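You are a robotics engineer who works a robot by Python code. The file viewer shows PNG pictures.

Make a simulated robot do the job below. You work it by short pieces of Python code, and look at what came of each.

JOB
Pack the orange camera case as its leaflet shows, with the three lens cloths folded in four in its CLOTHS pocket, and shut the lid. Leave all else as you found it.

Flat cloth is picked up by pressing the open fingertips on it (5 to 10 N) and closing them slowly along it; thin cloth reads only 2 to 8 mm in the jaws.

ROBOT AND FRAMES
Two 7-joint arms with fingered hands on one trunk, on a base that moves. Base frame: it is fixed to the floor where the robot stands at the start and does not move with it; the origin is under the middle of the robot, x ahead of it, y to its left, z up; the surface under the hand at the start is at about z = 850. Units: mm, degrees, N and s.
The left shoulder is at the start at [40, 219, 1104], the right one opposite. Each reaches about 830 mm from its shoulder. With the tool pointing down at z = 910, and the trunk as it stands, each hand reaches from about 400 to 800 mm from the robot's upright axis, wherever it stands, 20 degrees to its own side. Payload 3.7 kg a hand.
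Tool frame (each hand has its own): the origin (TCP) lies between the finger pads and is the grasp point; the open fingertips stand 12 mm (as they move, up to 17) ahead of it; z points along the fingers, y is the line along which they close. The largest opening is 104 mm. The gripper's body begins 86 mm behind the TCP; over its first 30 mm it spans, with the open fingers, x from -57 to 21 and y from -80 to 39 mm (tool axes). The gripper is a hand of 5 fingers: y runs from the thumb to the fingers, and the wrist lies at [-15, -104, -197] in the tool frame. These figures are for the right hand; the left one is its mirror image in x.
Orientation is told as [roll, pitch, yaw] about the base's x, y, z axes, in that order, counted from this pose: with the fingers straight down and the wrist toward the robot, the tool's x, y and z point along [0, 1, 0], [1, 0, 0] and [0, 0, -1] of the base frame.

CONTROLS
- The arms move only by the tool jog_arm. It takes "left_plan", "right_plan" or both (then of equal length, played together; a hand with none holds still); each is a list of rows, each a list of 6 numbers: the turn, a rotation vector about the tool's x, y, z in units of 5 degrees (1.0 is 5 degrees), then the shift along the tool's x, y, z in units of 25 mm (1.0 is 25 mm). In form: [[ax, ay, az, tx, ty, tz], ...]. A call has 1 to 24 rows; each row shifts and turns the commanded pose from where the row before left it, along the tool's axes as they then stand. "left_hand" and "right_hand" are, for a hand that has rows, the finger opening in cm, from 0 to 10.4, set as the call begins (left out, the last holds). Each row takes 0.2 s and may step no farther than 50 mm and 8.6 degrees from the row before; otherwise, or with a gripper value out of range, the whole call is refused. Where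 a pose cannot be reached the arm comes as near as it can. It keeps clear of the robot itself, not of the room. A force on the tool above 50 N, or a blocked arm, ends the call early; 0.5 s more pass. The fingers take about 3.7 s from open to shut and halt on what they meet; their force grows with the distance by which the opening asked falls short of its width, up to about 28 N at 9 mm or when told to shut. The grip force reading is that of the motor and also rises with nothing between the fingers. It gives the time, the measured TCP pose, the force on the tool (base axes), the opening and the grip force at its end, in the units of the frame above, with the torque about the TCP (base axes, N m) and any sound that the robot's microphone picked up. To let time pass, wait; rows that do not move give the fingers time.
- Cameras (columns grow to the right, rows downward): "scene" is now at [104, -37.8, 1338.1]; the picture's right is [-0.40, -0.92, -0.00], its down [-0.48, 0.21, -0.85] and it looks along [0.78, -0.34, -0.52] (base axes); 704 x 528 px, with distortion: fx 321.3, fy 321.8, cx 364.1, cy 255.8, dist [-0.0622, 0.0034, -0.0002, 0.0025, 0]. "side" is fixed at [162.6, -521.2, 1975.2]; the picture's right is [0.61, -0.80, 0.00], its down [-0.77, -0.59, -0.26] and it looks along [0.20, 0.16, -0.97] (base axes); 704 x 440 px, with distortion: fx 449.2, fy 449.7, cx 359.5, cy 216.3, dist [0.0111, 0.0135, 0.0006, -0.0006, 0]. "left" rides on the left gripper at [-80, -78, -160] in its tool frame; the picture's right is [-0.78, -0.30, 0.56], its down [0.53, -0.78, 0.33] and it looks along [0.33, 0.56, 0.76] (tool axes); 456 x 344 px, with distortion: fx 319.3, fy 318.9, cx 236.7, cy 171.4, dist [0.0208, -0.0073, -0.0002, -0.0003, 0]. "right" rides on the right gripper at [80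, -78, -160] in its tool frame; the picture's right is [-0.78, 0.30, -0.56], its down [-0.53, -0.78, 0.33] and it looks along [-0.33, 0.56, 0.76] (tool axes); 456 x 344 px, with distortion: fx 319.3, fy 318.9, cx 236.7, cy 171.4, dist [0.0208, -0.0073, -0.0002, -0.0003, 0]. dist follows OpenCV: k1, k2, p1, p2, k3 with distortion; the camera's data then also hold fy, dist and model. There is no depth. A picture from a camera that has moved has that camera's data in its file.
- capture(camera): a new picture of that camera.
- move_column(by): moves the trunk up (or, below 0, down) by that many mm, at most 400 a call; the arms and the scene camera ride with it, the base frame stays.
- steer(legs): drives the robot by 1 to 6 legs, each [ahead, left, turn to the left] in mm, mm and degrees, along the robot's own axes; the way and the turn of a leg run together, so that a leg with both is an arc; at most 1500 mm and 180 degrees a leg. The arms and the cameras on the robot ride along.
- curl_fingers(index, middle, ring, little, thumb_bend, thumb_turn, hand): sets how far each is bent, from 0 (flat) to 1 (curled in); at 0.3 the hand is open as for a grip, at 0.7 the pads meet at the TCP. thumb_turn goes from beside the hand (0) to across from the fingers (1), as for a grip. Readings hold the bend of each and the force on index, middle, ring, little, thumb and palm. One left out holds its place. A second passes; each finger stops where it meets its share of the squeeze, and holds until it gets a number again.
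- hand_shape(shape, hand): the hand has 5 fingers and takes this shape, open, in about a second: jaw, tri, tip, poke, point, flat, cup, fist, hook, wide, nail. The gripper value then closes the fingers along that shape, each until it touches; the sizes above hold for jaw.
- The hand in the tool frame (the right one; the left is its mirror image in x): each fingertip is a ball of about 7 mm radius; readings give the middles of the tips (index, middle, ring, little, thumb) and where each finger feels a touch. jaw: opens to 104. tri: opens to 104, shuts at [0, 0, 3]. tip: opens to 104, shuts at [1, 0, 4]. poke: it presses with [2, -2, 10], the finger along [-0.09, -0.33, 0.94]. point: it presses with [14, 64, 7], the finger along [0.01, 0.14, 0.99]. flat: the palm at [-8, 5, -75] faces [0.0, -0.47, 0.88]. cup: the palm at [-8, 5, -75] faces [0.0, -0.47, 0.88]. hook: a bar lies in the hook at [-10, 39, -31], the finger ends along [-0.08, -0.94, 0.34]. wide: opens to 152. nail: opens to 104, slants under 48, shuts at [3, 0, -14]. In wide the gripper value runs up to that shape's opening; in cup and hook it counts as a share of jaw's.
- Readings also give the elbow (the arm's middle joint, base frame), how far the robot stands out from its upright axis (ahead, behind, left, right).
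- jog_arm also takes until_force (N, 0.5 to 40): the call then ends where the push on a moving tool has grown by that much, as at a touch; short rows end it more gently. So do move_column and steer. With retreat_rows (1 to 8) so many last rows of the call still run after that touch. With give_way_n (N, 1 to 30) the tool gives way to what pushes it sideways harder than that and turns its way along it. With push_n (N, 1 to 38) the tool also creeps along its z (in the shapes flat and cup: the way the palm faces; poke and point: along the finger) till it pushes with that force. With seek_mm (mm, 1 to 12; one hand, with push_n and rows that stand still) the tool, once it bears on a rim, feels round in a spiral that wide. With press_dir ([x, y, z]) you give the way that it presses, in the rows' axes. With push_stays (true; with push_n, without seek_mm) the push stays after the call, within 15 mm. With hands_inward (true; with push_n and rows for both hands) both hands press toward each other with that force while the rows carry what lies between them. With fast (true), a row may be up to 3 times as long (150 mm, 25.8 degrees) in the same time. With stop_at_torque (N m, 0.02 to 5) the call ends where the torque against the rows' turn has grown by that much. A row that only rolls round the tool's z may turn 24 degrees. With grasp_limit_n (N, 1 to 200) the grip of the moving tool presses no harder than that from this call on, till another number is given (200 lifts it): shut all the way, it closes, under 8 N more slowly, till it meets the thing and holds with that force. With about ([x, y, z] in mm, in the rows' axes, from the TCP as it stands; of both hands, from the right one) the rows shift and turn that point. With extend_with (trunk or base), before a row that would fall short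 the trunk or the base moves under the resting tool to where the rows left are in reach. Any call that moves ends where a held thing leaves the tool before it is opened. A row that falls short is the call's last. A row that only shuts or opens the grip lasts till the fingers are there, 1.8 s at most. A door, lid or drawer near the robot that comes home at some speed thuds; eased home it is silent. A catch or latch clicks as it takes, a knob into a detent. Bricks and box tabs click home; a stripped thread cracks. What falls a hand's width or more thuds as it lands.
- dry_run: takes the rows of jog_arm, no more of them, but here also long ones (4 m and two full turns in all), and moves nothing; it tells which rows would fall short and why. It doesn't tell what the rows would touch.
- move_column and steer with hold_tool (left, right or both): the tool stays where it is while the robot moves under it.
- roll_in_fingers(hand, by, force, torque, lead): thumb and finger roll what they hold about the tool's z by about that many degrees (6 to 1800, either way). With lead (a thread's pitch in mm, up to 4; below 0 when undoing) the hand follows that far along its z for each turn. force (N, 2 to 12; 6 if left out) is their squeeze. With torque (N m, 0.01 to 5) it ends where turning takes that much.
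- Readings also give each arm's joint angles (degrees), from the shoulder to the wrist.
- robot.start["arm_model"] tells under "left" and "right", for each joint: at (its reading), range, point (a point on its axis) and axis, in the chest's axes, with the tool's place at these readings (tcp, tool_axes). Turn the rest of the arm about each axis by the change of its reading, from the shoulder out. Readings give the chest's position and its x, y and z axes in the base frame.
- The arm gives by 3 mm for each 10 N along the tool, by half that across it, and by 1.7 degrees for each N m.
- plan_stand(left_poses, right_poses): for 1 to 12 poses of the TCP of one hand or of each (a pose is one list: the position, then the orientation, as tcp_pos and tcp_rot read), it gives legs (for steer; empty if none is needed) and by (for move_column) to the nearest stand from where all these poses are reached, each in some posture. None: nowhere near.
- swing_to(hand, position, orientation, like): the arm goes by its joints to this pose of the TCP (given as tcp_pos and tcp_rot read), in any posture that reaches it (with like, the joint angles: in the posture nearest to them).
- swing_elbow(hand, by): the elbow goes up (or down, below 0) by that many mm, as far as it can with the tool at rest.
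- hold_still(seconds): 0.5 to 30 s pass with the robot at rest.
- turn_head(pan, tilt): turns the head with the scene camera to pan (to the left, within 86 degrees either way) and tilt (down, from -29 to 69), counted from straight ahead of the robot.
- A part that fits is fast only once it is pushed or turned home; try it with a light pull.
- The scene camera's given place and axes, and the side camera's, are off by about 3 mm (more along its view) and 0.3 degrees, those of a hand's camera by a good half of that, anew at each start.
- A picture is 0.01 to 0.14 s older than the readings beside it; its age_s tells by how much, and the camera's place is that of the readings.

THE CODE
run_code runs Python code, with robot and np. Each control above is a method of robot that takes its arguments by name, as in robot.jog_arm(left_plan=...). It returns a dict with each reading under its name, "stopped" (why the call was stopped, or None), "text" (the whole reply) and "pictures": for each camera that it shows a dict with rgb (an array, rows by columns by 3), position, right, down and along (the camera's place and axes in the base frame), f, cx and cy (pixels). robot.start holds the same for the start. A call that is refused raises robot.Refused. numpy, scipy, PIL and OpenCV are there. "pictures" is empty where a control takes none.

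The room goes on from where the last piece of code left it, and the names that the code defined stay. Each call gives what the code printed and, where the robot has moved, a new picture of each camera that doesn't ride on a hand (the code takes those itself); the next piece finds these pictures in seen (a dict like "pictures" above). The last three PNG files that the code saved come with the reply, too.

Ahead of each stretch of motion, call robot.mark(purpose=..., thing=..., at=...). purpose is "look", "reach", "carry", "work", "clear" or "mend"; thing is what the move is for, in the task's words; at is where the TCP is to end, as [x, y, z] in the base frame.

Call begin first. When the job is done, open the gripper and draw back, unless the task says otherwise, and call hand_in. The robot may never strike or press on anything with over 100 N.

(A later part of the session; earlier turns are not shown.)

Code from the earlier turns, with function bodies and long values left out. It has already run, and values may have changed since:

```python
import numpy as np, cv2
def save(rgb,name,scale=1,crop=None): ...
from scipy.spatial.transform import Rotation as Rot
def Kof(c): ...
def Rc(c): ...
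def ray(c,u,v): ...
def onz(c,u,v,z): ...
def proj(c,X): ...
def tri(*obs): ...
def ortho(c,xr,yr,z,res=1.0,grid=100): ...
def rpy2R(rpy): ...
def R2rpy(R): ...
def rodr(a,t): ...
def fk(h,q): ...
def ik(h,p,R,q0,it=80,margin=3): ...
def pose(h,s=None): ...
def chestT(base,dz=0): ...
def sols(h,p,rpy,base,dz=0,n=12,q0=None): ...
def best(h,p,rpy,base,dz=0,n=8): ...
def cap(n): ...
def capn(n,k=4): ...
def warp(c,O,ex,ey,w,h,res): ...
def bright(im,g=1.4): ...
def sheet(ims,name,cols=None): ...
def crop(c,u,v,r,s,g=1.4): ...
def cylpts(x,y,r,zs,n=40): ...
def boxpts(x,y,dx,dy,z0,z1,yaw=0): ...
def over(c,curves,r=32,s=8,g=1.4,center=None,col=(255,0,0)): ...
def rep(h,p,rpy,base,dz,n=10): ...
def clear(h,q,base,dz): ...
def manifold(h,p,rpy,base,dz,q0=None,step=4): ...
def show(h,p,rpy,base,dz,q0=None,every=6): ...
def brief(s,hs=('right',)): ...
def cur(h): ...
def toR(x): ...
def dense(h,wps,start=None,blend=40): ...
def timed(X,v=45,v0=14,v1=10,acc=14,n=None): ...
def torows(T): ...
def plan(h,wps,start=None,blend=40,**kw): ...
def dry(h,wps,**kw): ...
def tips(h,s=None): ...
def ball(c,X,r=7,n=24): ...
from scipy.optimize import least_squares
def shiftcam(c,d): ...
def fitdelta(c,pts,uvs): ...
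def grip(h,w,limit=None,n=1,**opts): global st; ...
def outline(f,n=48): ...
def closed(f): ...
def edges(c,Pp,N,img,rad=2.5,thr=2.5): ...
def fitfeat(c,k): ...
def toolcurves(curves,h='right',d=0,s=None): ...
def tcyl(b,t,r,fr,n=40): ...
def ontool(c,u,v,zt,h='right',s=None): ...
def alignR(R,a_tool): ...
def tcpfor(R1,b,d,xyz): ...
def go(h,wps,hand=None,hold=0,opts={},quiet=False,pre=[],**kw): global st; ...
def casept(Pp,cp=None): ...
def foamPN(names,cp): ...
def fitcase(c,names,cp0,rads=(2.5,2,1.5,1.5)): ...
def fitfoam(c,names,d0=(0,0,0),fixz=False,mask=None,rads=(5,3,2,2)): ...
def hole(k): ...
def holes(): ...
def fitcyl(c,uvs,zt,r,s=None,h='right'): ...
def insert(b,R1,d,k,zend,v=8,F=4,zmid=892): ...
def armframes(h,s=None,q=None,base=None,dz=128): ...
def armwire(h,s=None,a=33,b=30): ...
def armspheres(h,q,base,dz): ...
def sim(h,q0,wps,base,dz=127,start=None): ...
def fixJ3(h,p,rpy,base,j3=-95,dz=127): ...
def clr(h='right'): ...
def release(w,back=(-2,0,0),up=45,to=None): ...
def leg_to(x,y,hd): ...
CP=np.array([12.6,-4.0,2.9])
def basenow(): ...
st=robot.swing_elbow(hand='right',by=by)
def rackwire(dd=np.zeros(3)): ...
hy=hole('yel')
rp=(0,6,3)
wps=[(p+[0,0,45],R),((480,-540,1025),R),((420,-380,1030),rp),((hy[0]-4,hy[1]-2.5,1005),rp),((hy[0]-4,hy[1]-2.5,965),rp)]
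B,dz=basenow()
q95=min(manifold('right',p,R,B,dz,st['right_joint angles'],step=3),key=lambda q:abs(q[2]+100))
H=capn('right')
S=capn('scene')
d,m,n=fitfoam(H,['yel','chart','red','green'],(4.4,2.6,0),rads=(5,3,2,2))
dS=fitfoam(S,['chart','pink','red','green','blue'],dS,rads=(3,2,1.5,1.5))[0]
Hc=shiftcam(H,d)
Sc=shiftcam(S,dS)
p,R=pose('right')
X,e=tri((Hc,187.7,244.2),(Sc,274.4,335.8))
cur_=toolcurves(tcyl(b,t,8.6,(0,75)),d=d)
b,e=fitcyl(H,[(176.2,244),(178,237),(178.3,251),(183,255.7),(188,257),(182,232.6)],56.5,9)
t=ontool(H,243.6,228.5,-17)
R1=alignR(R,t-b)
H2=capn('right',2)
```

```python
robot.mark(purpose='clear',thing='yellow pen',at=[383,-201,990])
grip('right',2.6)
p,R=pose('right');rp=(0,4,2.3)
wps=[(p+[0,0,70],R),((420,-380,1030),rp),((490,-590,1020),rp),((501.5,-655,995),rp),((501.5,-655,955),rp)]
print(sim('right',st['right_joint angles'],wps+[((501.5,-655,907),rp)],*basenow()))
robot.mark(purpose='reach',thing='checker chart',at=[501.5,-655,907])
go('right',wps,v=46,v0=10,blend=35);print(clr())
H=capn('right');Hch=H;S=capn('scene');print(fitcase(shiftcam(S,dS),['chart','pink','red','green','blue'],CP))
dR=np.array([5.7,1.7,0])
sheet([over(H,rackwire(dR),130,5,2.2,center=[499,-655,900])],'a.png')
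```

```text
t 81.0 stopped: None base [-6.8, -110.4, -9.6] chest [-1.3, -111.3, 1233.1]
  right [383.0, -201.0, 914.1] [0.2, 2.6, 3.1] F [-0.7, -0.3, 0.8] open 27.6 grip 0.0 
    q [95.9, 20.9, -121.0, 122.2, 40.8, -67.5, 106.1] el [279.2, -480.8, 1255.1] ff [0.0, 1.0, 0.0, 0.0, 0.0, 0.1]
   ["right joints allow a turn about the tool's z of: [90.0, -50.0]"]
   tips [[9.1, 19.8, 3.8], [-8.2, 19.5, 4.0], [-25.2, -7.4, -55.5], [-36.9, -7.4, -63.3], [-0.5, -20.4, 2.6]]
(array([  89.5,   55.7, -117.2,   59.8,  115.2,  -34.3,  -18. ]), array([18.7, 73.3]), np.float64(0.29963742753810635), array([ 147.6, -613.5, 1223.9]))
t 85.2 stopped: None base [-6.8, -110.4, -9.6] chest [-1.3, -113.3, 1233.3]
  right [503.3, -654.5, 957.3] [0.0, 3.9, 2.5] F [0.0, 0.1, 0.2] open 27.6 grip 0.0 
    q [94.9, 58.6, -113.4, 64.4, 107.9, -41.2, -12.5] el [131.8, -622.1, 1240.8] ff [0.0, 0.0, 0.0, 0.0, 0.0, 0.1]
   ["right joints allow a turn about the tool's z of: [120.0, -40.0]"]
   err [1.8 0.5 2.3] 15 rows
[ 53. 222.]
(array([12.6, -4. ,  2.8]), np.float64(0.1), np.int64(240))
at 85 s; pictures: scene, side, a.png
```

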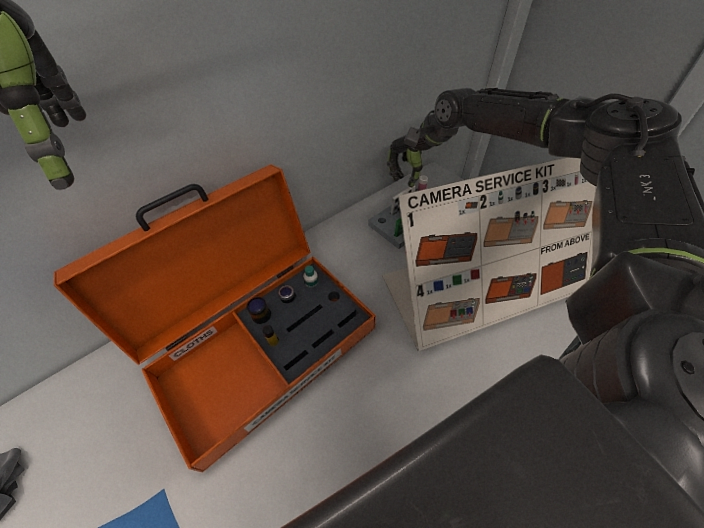

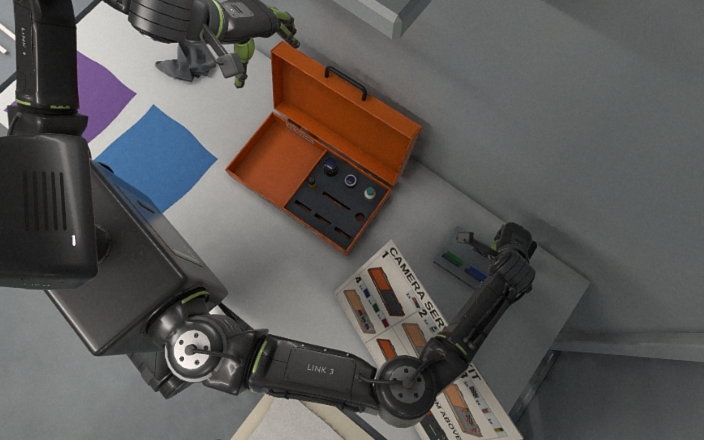

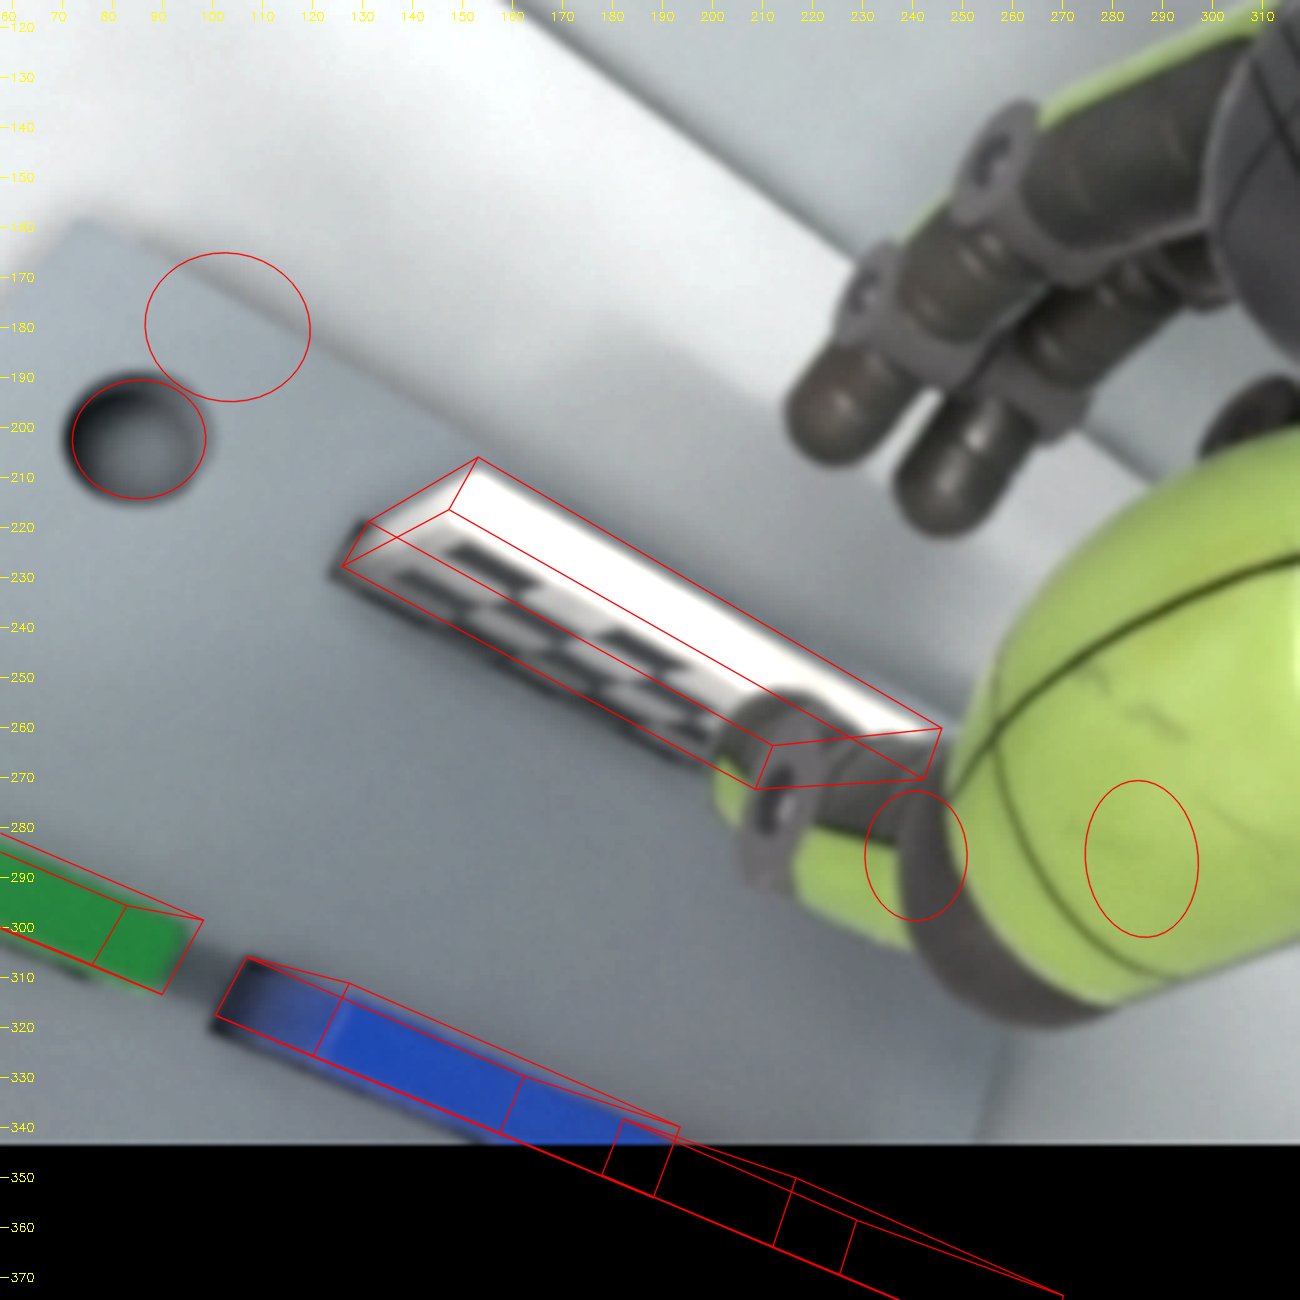

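```python
R=rpy2R((0,5,2.3))
go('right',[((501.2,-655.2,906),R)],v=22,v1=8);print(clr())
grip('right',0,12)
Ha=capn('right',2);sa=st
hc=hole('chart');print(hc)
p,R=pose('right');rp=(0,3,2.9)
wps=[(p+[0,0,45],R),((485,-600,1025),R),((430,-420,1025),rp),((hc[0]-2,hc[1]-1,1000),rp),((hc[0]-2,hc[1]-1,960),rp)]
print(sim('right',st['right_joint angles'],wps,*basenow()))
sheet([crop(Ha,210,235,90,5,2.0)],'a.png')
```

```text
t 86.3 stopped: None base [-6.8, -110.4, -9.6] chest [-1.3, -113.3, 1232.2]
  right [500.6, -655.4, 905.1] [-0.1, 5.2, 2.1] F [-0.1, 0.3, 0.3] open 27.6 grip 0.0 
    q [89.2, 55.8, -115.2, 60.4, 111.5, -36.2, -15.3] el [145.1, -614.8, 1222.0] ff [0.0, 0.0, 0.0, 0.1, 0.0, 0.1]
   ["right joints allow a turn about the tool's z of: [10.0, -30.0]"]
   err [-0.6 -0.2 -0.9] 3 rows
[ 20. 215.]
t 88.0 stopped: None base [-6.8, -110.4, -9.6] chest [-1.2, -113.4, 1232.2]
  right [500.9, -655.4, 905.1] [-0.1, 5.1, 2.1] F [0.7, 0.1, 0.5] open 4.8 grip 11.9 
    q [89.2, 55.8, -115.2, 60.4, 111.5, -36.1, -15.3] el [145.1, -614.8, 1222.0] ff [5.3, 5.9, 0.1, 0.1, 10.4, 0.1]
   ["right joints allow a turn about the tool's z of: [10.0, -30.0]"]
   tips [[8.5, 8.0, 3.8], [-9.0, 8.8, 3.5], [-25.4, -7.7, -59.0], [-35.7, -7.1, -66.2], [-0.2, -10.4, 3.6]]
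[ 386.8 -272.6  884. ]
(array([ 102.5,   37.1, -119.7,  128.2,   46.7,  -63.5,   93.3]), array([20.5, 75.3]), np.float64(0.2985604770777426), array([ 225.3, -553.4, 1280.9]))
at 88 s; pictures: scene, side, a.png
```

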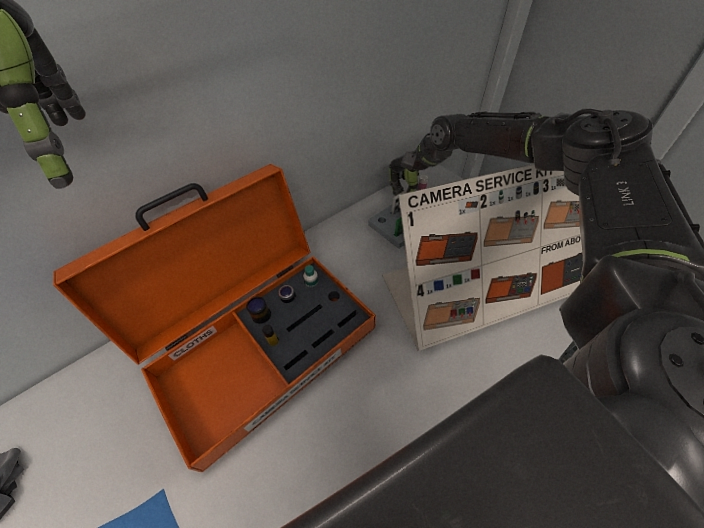

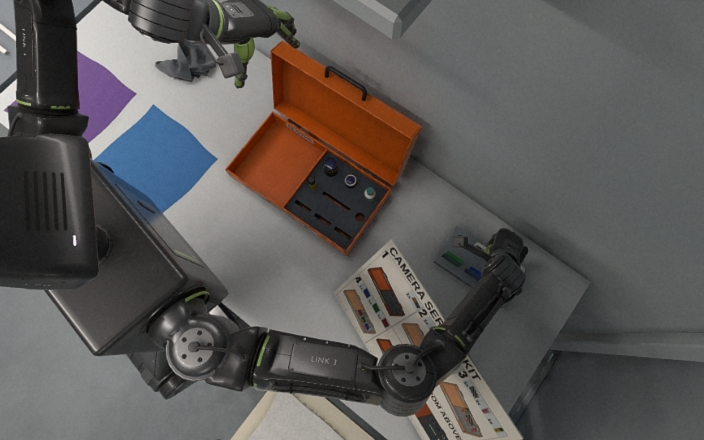

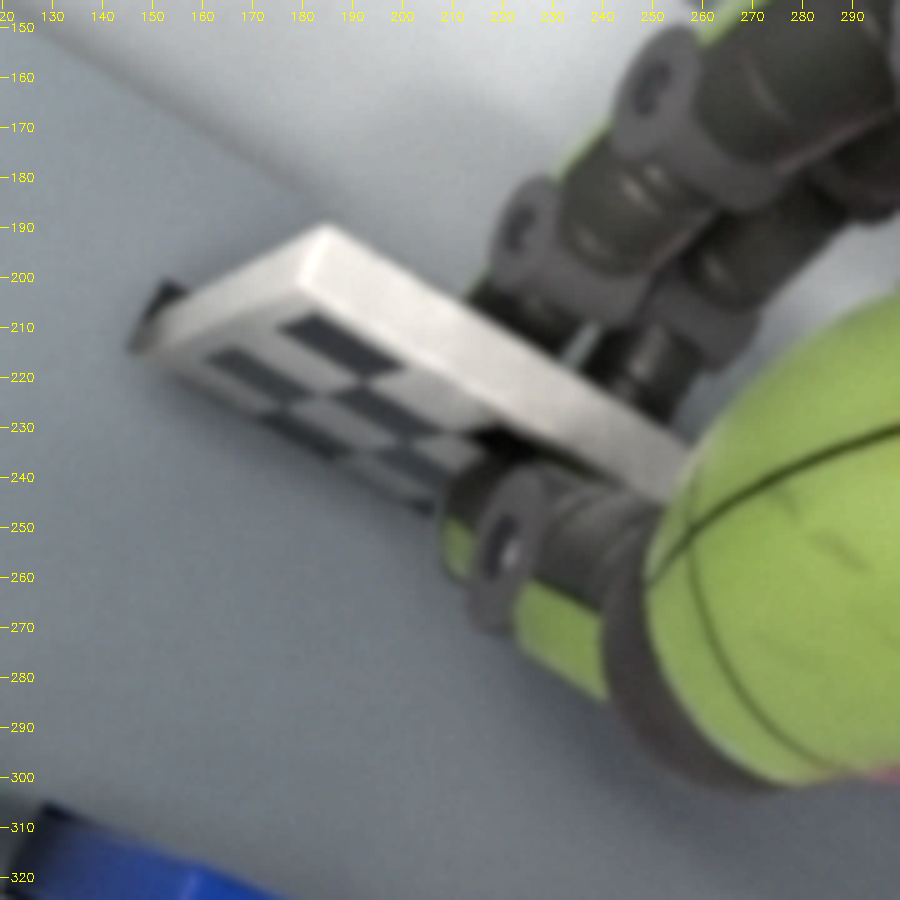

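```python
rp=(0,0,2.9)
wps=[(p+[0,0,45],R),((485,-600,1025),R),((430,-420,1025),rp),((hc[0]-1,hc[1]-1,1000),rp),((hc[0]-1,hc[1]-1,956),rp)]
robot.mark(purpose='carry',thing='checker chart',at=[hc[0]-1,hc[1]-1,906])
go('right',wps,v=40,v0=8,acc=10,blend=30);print(clr(),st['right_fingertips'])
H=capn('right');S=capn('scene')
d,m,n=fitfoam(H,['chart','red','green','pink'],(2.6,.7,0),rads=(4,3,2,2));print(d,m,n)
dS=fitfoam(S,['pink','red','green','blue'],dS,rads=(3,2,1.5,1.5))[0];print(dS)
sheet([over(shiftcam(H,d),holes(),100,5,1.8,center=hc+[-10,0,20]),over(shiftcam(S,dS),holes(),45,11,1.8,center=hc+[0,0,20])],'b.png')
```

```text
t 92.4 stopped: None base [-6.8, -110.4, -9.6] chest [-1.4, -111.8, 1233.3]
  right [384.9, -274.0, 955.9] [-0.1, 0.1, 2.9] F [0.1, -0.2, -0.7] open 4.8 grip 12.2 
    q [99.4, 38.4, -118.4, 130.0, 40.6, -66.2, 95.1] el [221.0, -558.0, 1267.0] ff [5.2, 5.9, 0.0, 0.0, 11.0, 0.0]
   ["right joints allow a turn about the tool's z of: [90.0, -50.0]"]
   err [-0.9 -0.4 -0.1] 16 rows
[96. 87.] [[7.9, 7.1, 4.3], [-9.3, 7.2, 2.7], [-25.0, -3.8, -66.0], [-37.2, -5.2, -71.2], [-0.4, -10.9, 1.8]]
[ 3.2  0.1 -0.8] 0.51 140
[-0.2 -0.3 -0.9]
at 92 s; pictures: scene, side, b.png
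```

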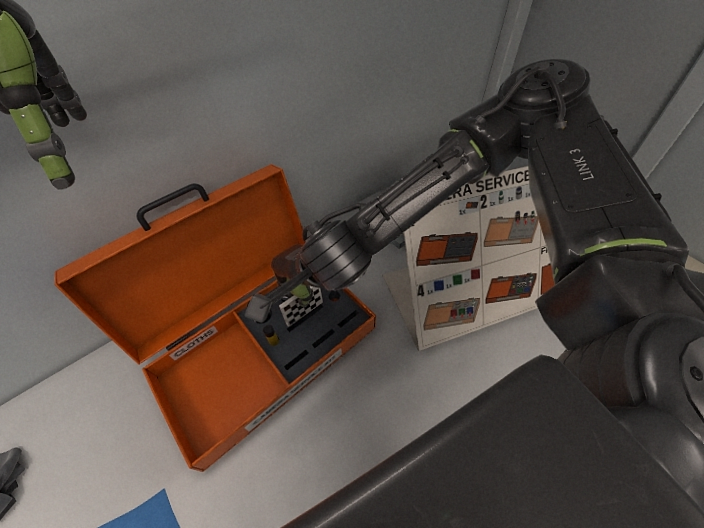

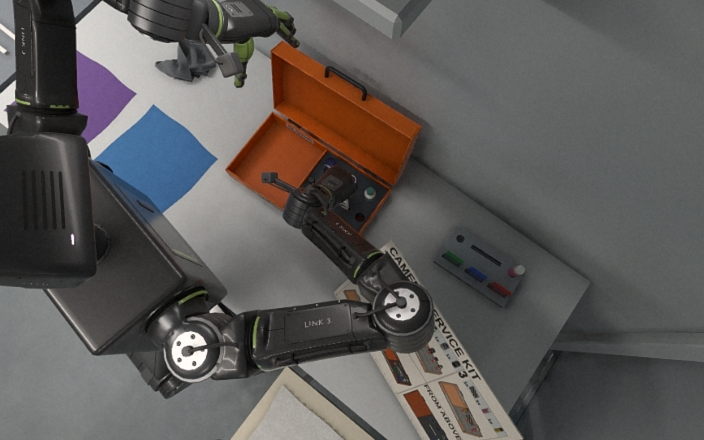

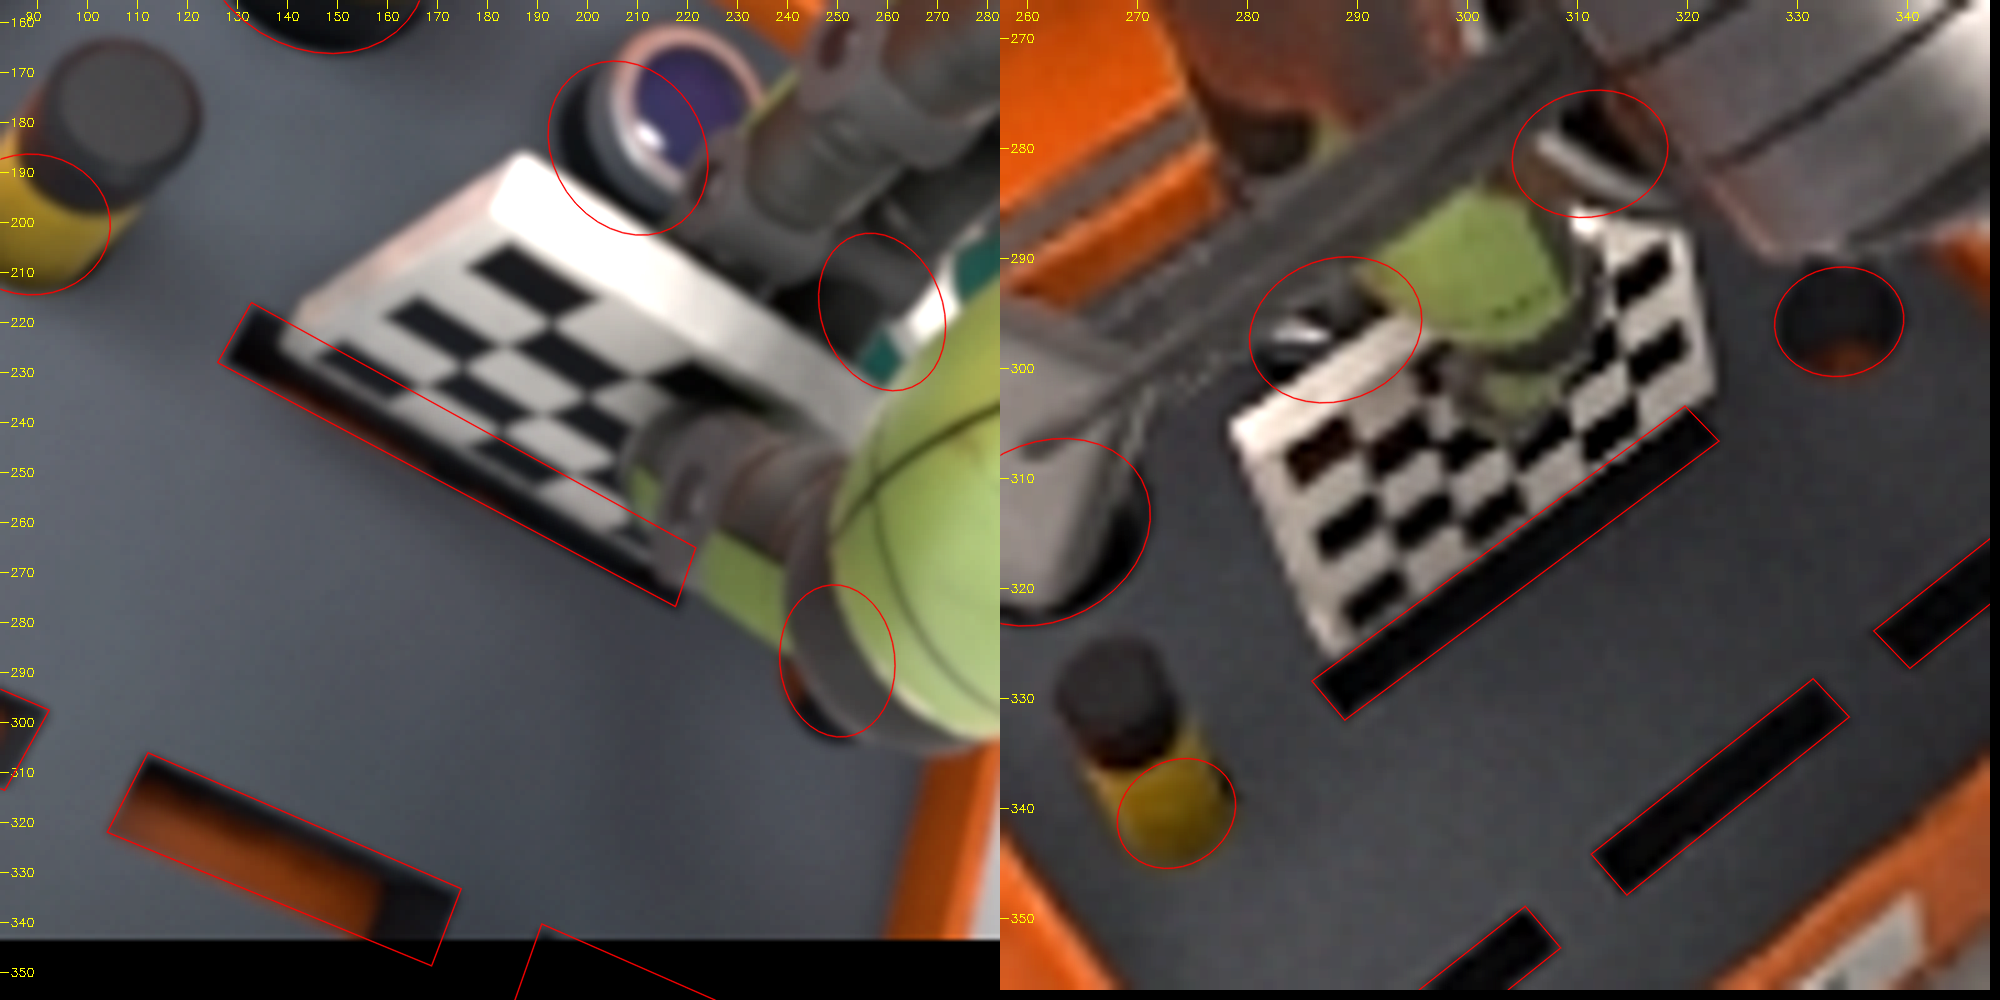

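```python
def plateT(x):
    return Rot.from_euler('xyz',x[3:6],degrees=True).as_matrix(),np.array(x[:3])
def platept(x,dims,c):
    Rp,t=plateT(x);return (np.array(c,float)*[dims[0]/2,dims[1]/2,dims[2]])@Rp.T+t
def platewire(x,dims):
    o=[np.array([[1,1,z],[1,-1,z],[-1,-1,z],[-1,1,z],[1,1,z]]) for z in (0,1)]+[np.array([[a,b,0],[a,b,1]]) for a in (1,-1) for b in (1,-1)]
    return [platept(x,dims,c) for c in o]
def fitplate(obs,lines,dims,x0,d,sig=(3,1.,2,10,5,5),freeh=False):
    p,R=pose('right')
    def f(xx):
        x=xx[:6];dm=(dims[0],dims[1],xx[6]);r=[]
        for c,cn,uv,w in obs: r+=list(w*(proj(c,platept(x,dm,cn)@R.T+p+d)[0]-uv))
        for c,c1,c2,uv,w in lines:
            a,b=proj(c,np.array([platept(x,dm,c1),platept(x,dm,c2)])@R.T+p+d);n=np.array([b[1]-a[1],a[0]-b[0]]);n/=np.linalg.norm(n);r.append(w*n@(np.array(uv)-a))
        return np.r_[r,.5*(x-np.array(x0))/np.array(sig),(xx[6]-dims[2])*(.1 if freeh else 10)]
    o=least_squares(f,list(x0)+[dims[2]]);return o.x[:6],(dims[0],dims[1],o.x[6]),o.fun
Hc=shiftcam(H,d);Sc=shiftcam(S,dS)
obs=[(Hc,(1,1,0),(187,185.2),1),(Hc,(1,-1,0),(180,197),1),(Hc,(1,-1,1),(138.1,224.8),1),(Hc,(1,1,1),(143,215.3),1),
     (Sc,(1,1,0),(278.2,305),1.5),(Sc,(1,-1,1),(287.7,326.5),1.5),(Sc,(-1,-1,1),(322.7,302),1.5),(Sc,(-1,-1,0),(319.9,287.3),1.5)]
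lines=[(Hc,(1,1,0),(-1,1,0),(256,234),2),(Hc,(1,-1,1),(-1,-1,1),(205,265),2)]
x,dims,e=fitplate(obs,lines,(80,8,62),(0,-2,-13,0,0,0),d,freeh=True);print(x,dims,e)
cur_=toolcurves(platewire(x,dims),d=d)
sheet([over(Hc,cur_,80,6,1.8,center=hc+[0,0,45]),over(Sc,cur_,30,16,1.8,center=hc+[0,0,40])],'b.png')
```

```text
[-1.3 -1.3 -8.8  5.   2.5  1.9] (80, 8, np.float64(55.896138759300825)) [-1.1  0.2  0.3 -0.1 -0.4 -0.4  0.3 -1.   0.7 -0.1 -0.3 -0.8  0.4  0.7 -0.9 -5.4  1.   0.5 -0.2  0.3  1.   0.2  0.2  0.2 -0.6]
at 92 s; pictures: b.png
```

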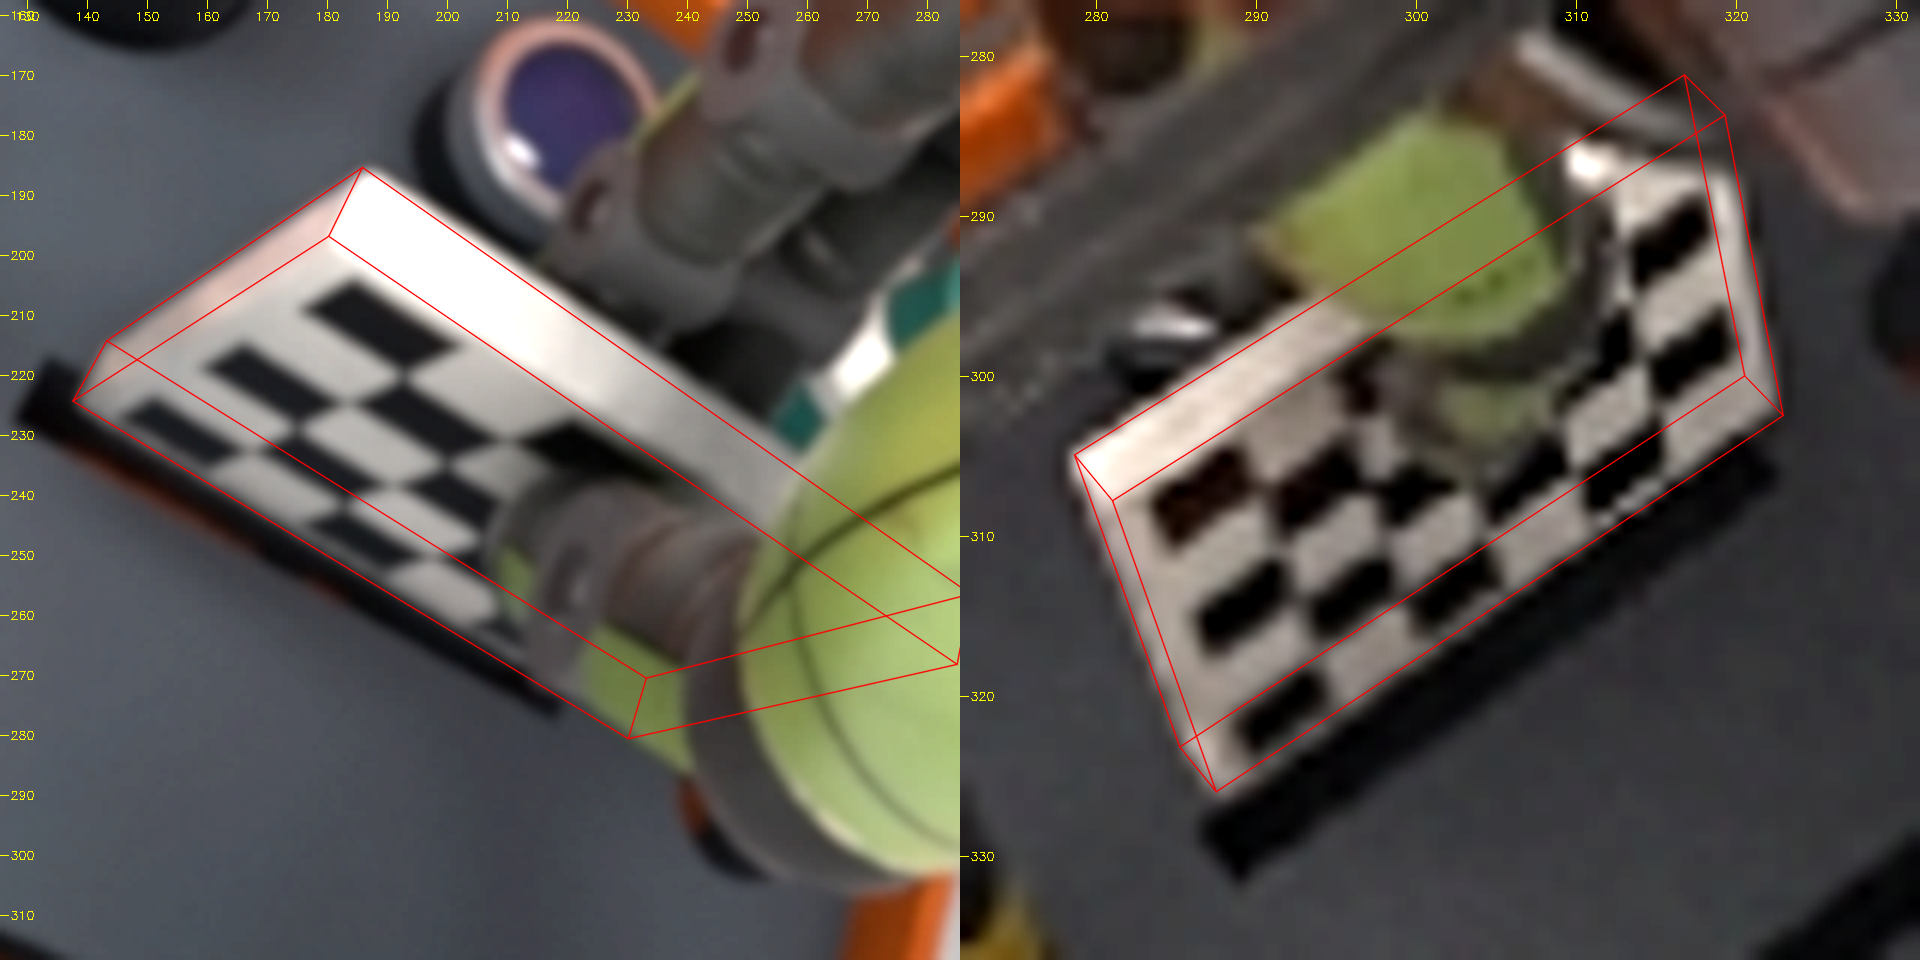

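```python
obs=obs[:-1];lines=lines+[(Sc,(-1,-1,0),(-1,-1,1),(320.3,289),1.5),(Sc,(1,1,0),(-1,1,0),(292.5,295.3),1.5)]
x,dims,e=fitplate(obs,lines,(80,8,61),(0,-2,-12,0,0,0),d,freeh=True);print(x,dims,e)
cur_=toolcurves(platewire(x,dims),d=d)
sheet([over(Hc,cur_,80,6,1.8,center=hc+[0,0,45]),over(Sc,cur_,30,16,1.8,center=hc+[0,0,40])],'b.png')
p,R=pose('right');print([platept(x,dims,(s,0,1))@R.T+p+d for s in (1,0,-1)],casept([[374.2,-268.6+40,884],[374.2,-268.6-40,884]]))
```

```text
[ -0.8  -2.5 -11.6   3.6   1.7   1.8] (80, 8, np.float64(58.47712530746472)) [-0.8  0.2  0.3  0.2 -0.5 -0.   0.4 -0.7  0.5 -0.2 -0.  -0.6  0.5  0.4 -0.6  0.3 -0.2  0.8 -0.1 -0.2  0.1  0.2  0.2  0.2 -0.3]
[array([ 381.1, -233.3,  909.5]), array([ 381.9, -273.3,  908.4]), array([ 382.6, -313.3,  907.3])] [[ 384.8 -232.7  884. ]
 [ 388.8 -312.5  884. ]]
at 92 s; pictures: b.png
```

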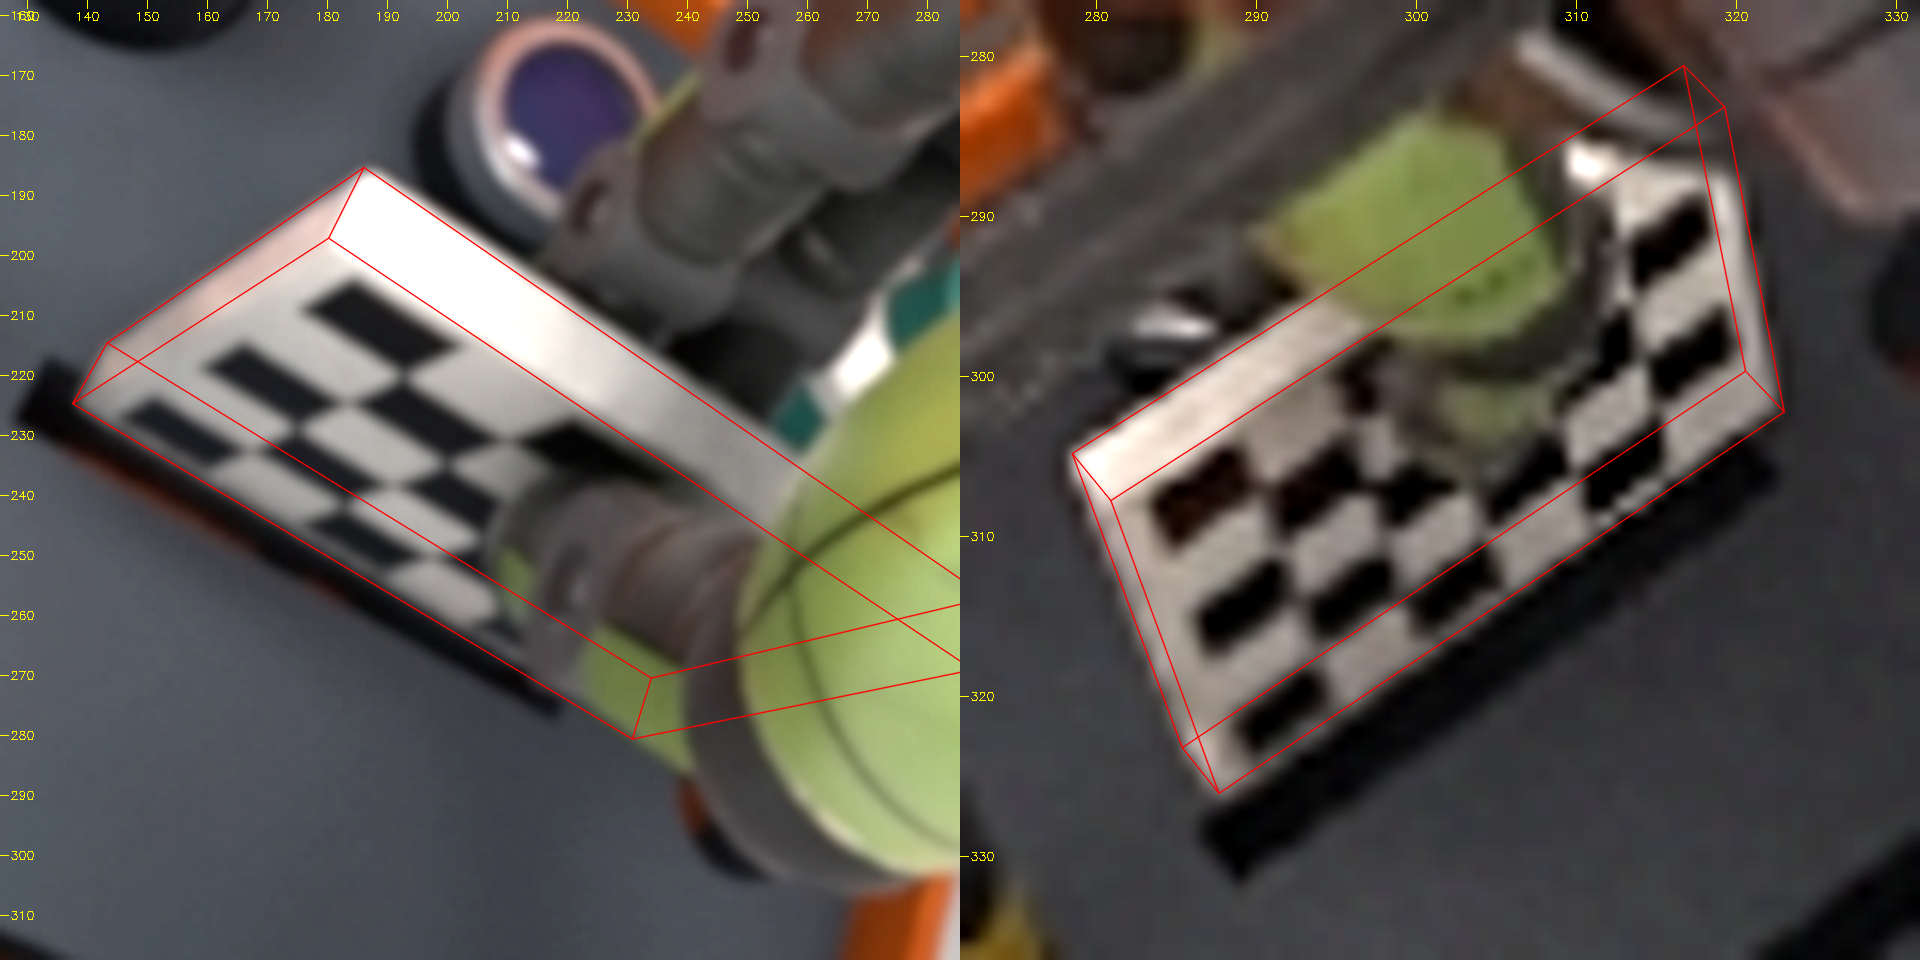

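```python
def plate_insert(x,dims,d,k,zend=856.5,zmid=894,F=4):
    Rp,t=plateT(x);R1=rpy2R((0,0,CP[2]))@Rp.T;b=platept(x,dims,(0,0,1));print(R2rpy(R1),b)
    insert(b,R1,d,k,zend,zmid=zmid,F=F);p,R=pose('right');print('foot',p+R@b+d);return R1,b
R1,b=plate_insert(x,(80,8,59.5),d,'chart')
H2=capn('right',2);sheet([crop(H2,200,230,80,6,1.8)],'a.png')
```

```text
[-1.8 -3.5  4.7] [ 1.1 -6.2 47.8]
t 95.4 stopped: stopped in row 8 (right hand): the force on the tool changed by as much as was asked; the commanded pose now lies on the row's line, as far along as the tool got base [-6.8, -110.4, -9.6] chest [-1.3, -111.9, 1231.7]
  right [387.2, -272.0, 907.0] [-1.6, -3.4, 4.8] F [-0.6, -0.6, 0.8] open 3.6 grip 12.3 
    q [91.6, 36.3, -122.1, 127.6, 26.2, -66.7, 99.2] el [230.1, -551.1, 1228.9] ff [5.5, 4.6, 0.0, 0.0, 10.7, 0.0]
   ["right joints allow a turn about the tool's z of: [90.0, -50.0]", "stopped in row 8 (right hand): the force on the tool changed by as much as was asked; the commanded pose now lies on the row's line, as far along as the tool got"]
   err [ 0.4 -0.   1.7] 8 rows
foot [ 387.1 -272.5  858.2]
at 95 s; pictures: scene, side, a.png
```

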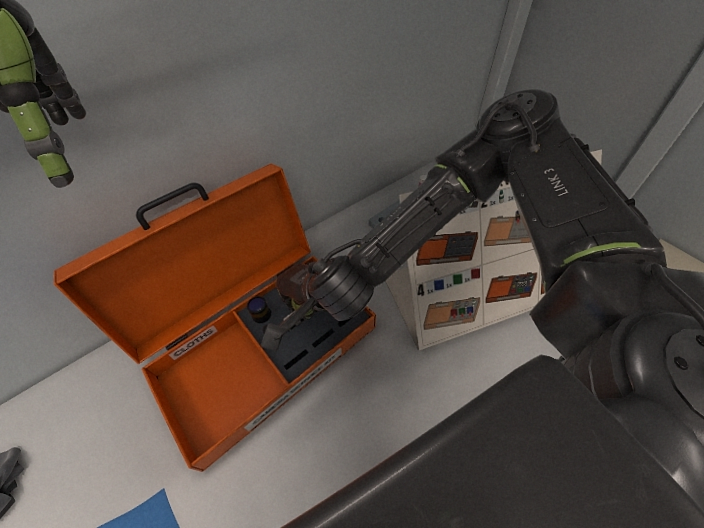

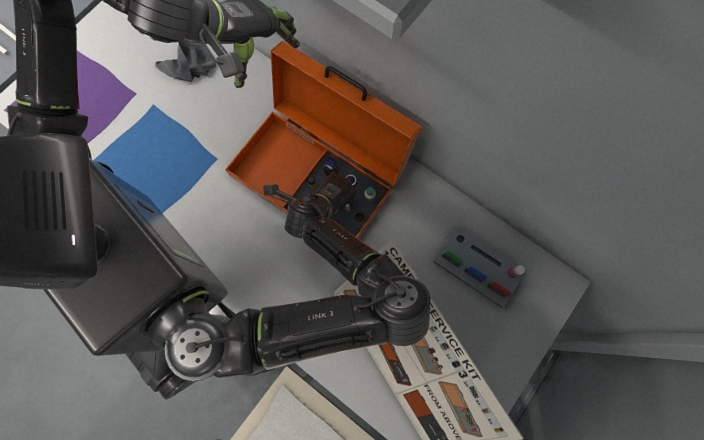

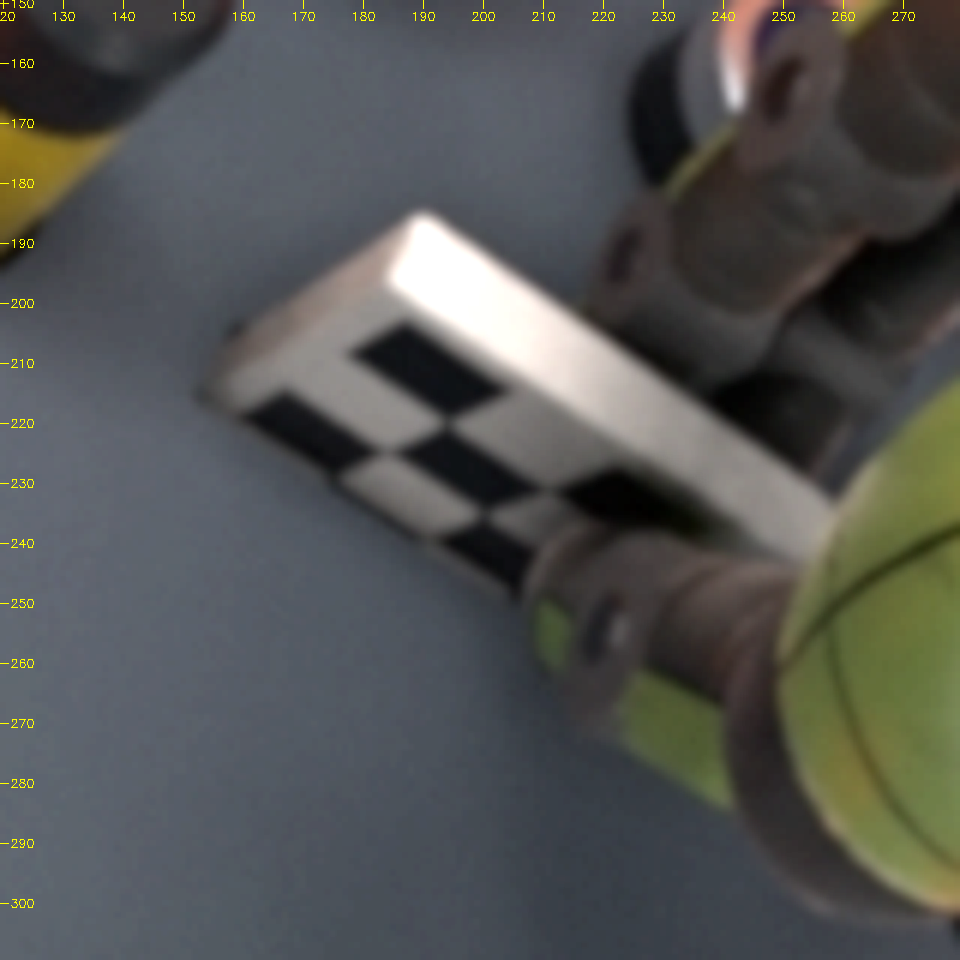

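```python
robot.mark(purpose='clear',thing='checker chart',at=[387,-272,980])
grip('right',2.0)
p,R=pose('right')
for rp in [(0,4,0),(0,4,-15),(0,6,-25)]:
    wps=[(p+[0,0,70],R),((430,-420,1030),(0,2,0)),((490,-650,1025),rp),((503.7,-730,1000),rp),((503.7,-730,962),rp)]
    print(rp,sim('right',st['right_joint angles'],wps+[((503.7,-730,909),rp)],*basenow()))
rp=(0,5,-18)
wps=[(p+[0,0,70],R),((430,-420,1030),(0,2,0)),((490,-650,1025),rp),((503.7,-730,1000),rp),((503.7,-730,962),rp)]
robot.mark(purpose='reach',thing='pink tube',at=[503.7,-730,909])
go('right',wps,hand=4.4,v=46,v0=12,blend=35);print(clr())
H=capn('right');Hp=H;S=capn('scene');print(fitcase(shiftcam(S,dS),['pink','red','green','blue'],CP))
sheet([over(H,rackwire(dR),130,5,2.2,center=[490,-720,900])],'a.png')
```

```text
t 96.7 stopped: None base [-6.8, -110.4, -9.6] chest [-1.2, -111.7, 1231.7]
  right [387.3, -271.7, 906.9] [-1.7, -3.5, 4.8] F [-0.1, 0.2, 0.4] open 20.8 grip 0.1 
    q [91.6, 36.3, -122.1, 127.7, 26.1, -66.7, 99.2] el [230.2, -549.9, 1229.0] ff [0.0, 0.1, 0.0, 0.1, 0.0, 0.0]
   ["right joints allow a turn about the tool's z of: [90.0, -50.0]"]
   tips [[7.9, 16.7, 3.7], [-9.2, 16.4, 3.4], [-25.5, -6.6, -57.1], [-37.3, -7.2, -62.9], [0.8, -18.4, 3.3]]
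(0, 4, 0) (array([  81.4,   49.8, -107. ,   33.3,  128.3,  -44.9,  -39.4]), array([13.3, 76.5]), np.float64(0.03701187226859172), array([ 174. , -596. , 1194.6]))
(0, 4, -15) (array([  85.9,   52.9, -114. ,   44.9,  113.5,  -36.6,   -8.8]), array([18.8, 76.5]), np.float64(0.2983797892270496), array([ 160.7, -606. , 1210.4]))
(0, 6, -25) (array([  87.9,   51.6, -117.3,   46.2,  104.7,  -37.9,    9.6]), array([22.1, 76.5]), np.float64(0.2958249375122757), array([ 167.2, -602.5, 1216.2]))
t 100.7 stopped: None base [-6.8, -110.4, -9.6] chest [-1.4, -113.4, 1231.8]
  right [503.6, -730.5, 962.1] [0.0, 4.7, -17.7] F [0.1, 0.0, 0.5] open 44.0 grip 0.0 
    q [94.9, 55.8, -115.7, 51.6, 105.2, -42.5, 1.3] el [145.1, -614.9, 1239.9] ff [0.1, 0.1, 0.1, 0.0, 0.0, 0.0]
   ["right joints allow a turn about the tool's z of: [80.0, -30.0]"]
   err [-0.1 -0.5  0.1] 15 rows
[ 60. 261.]
(array([12.6, -4. ,  2.8]), np.float64(0.1), np.int64(190))
at 101 s; pictures: scene, side, a.png
```

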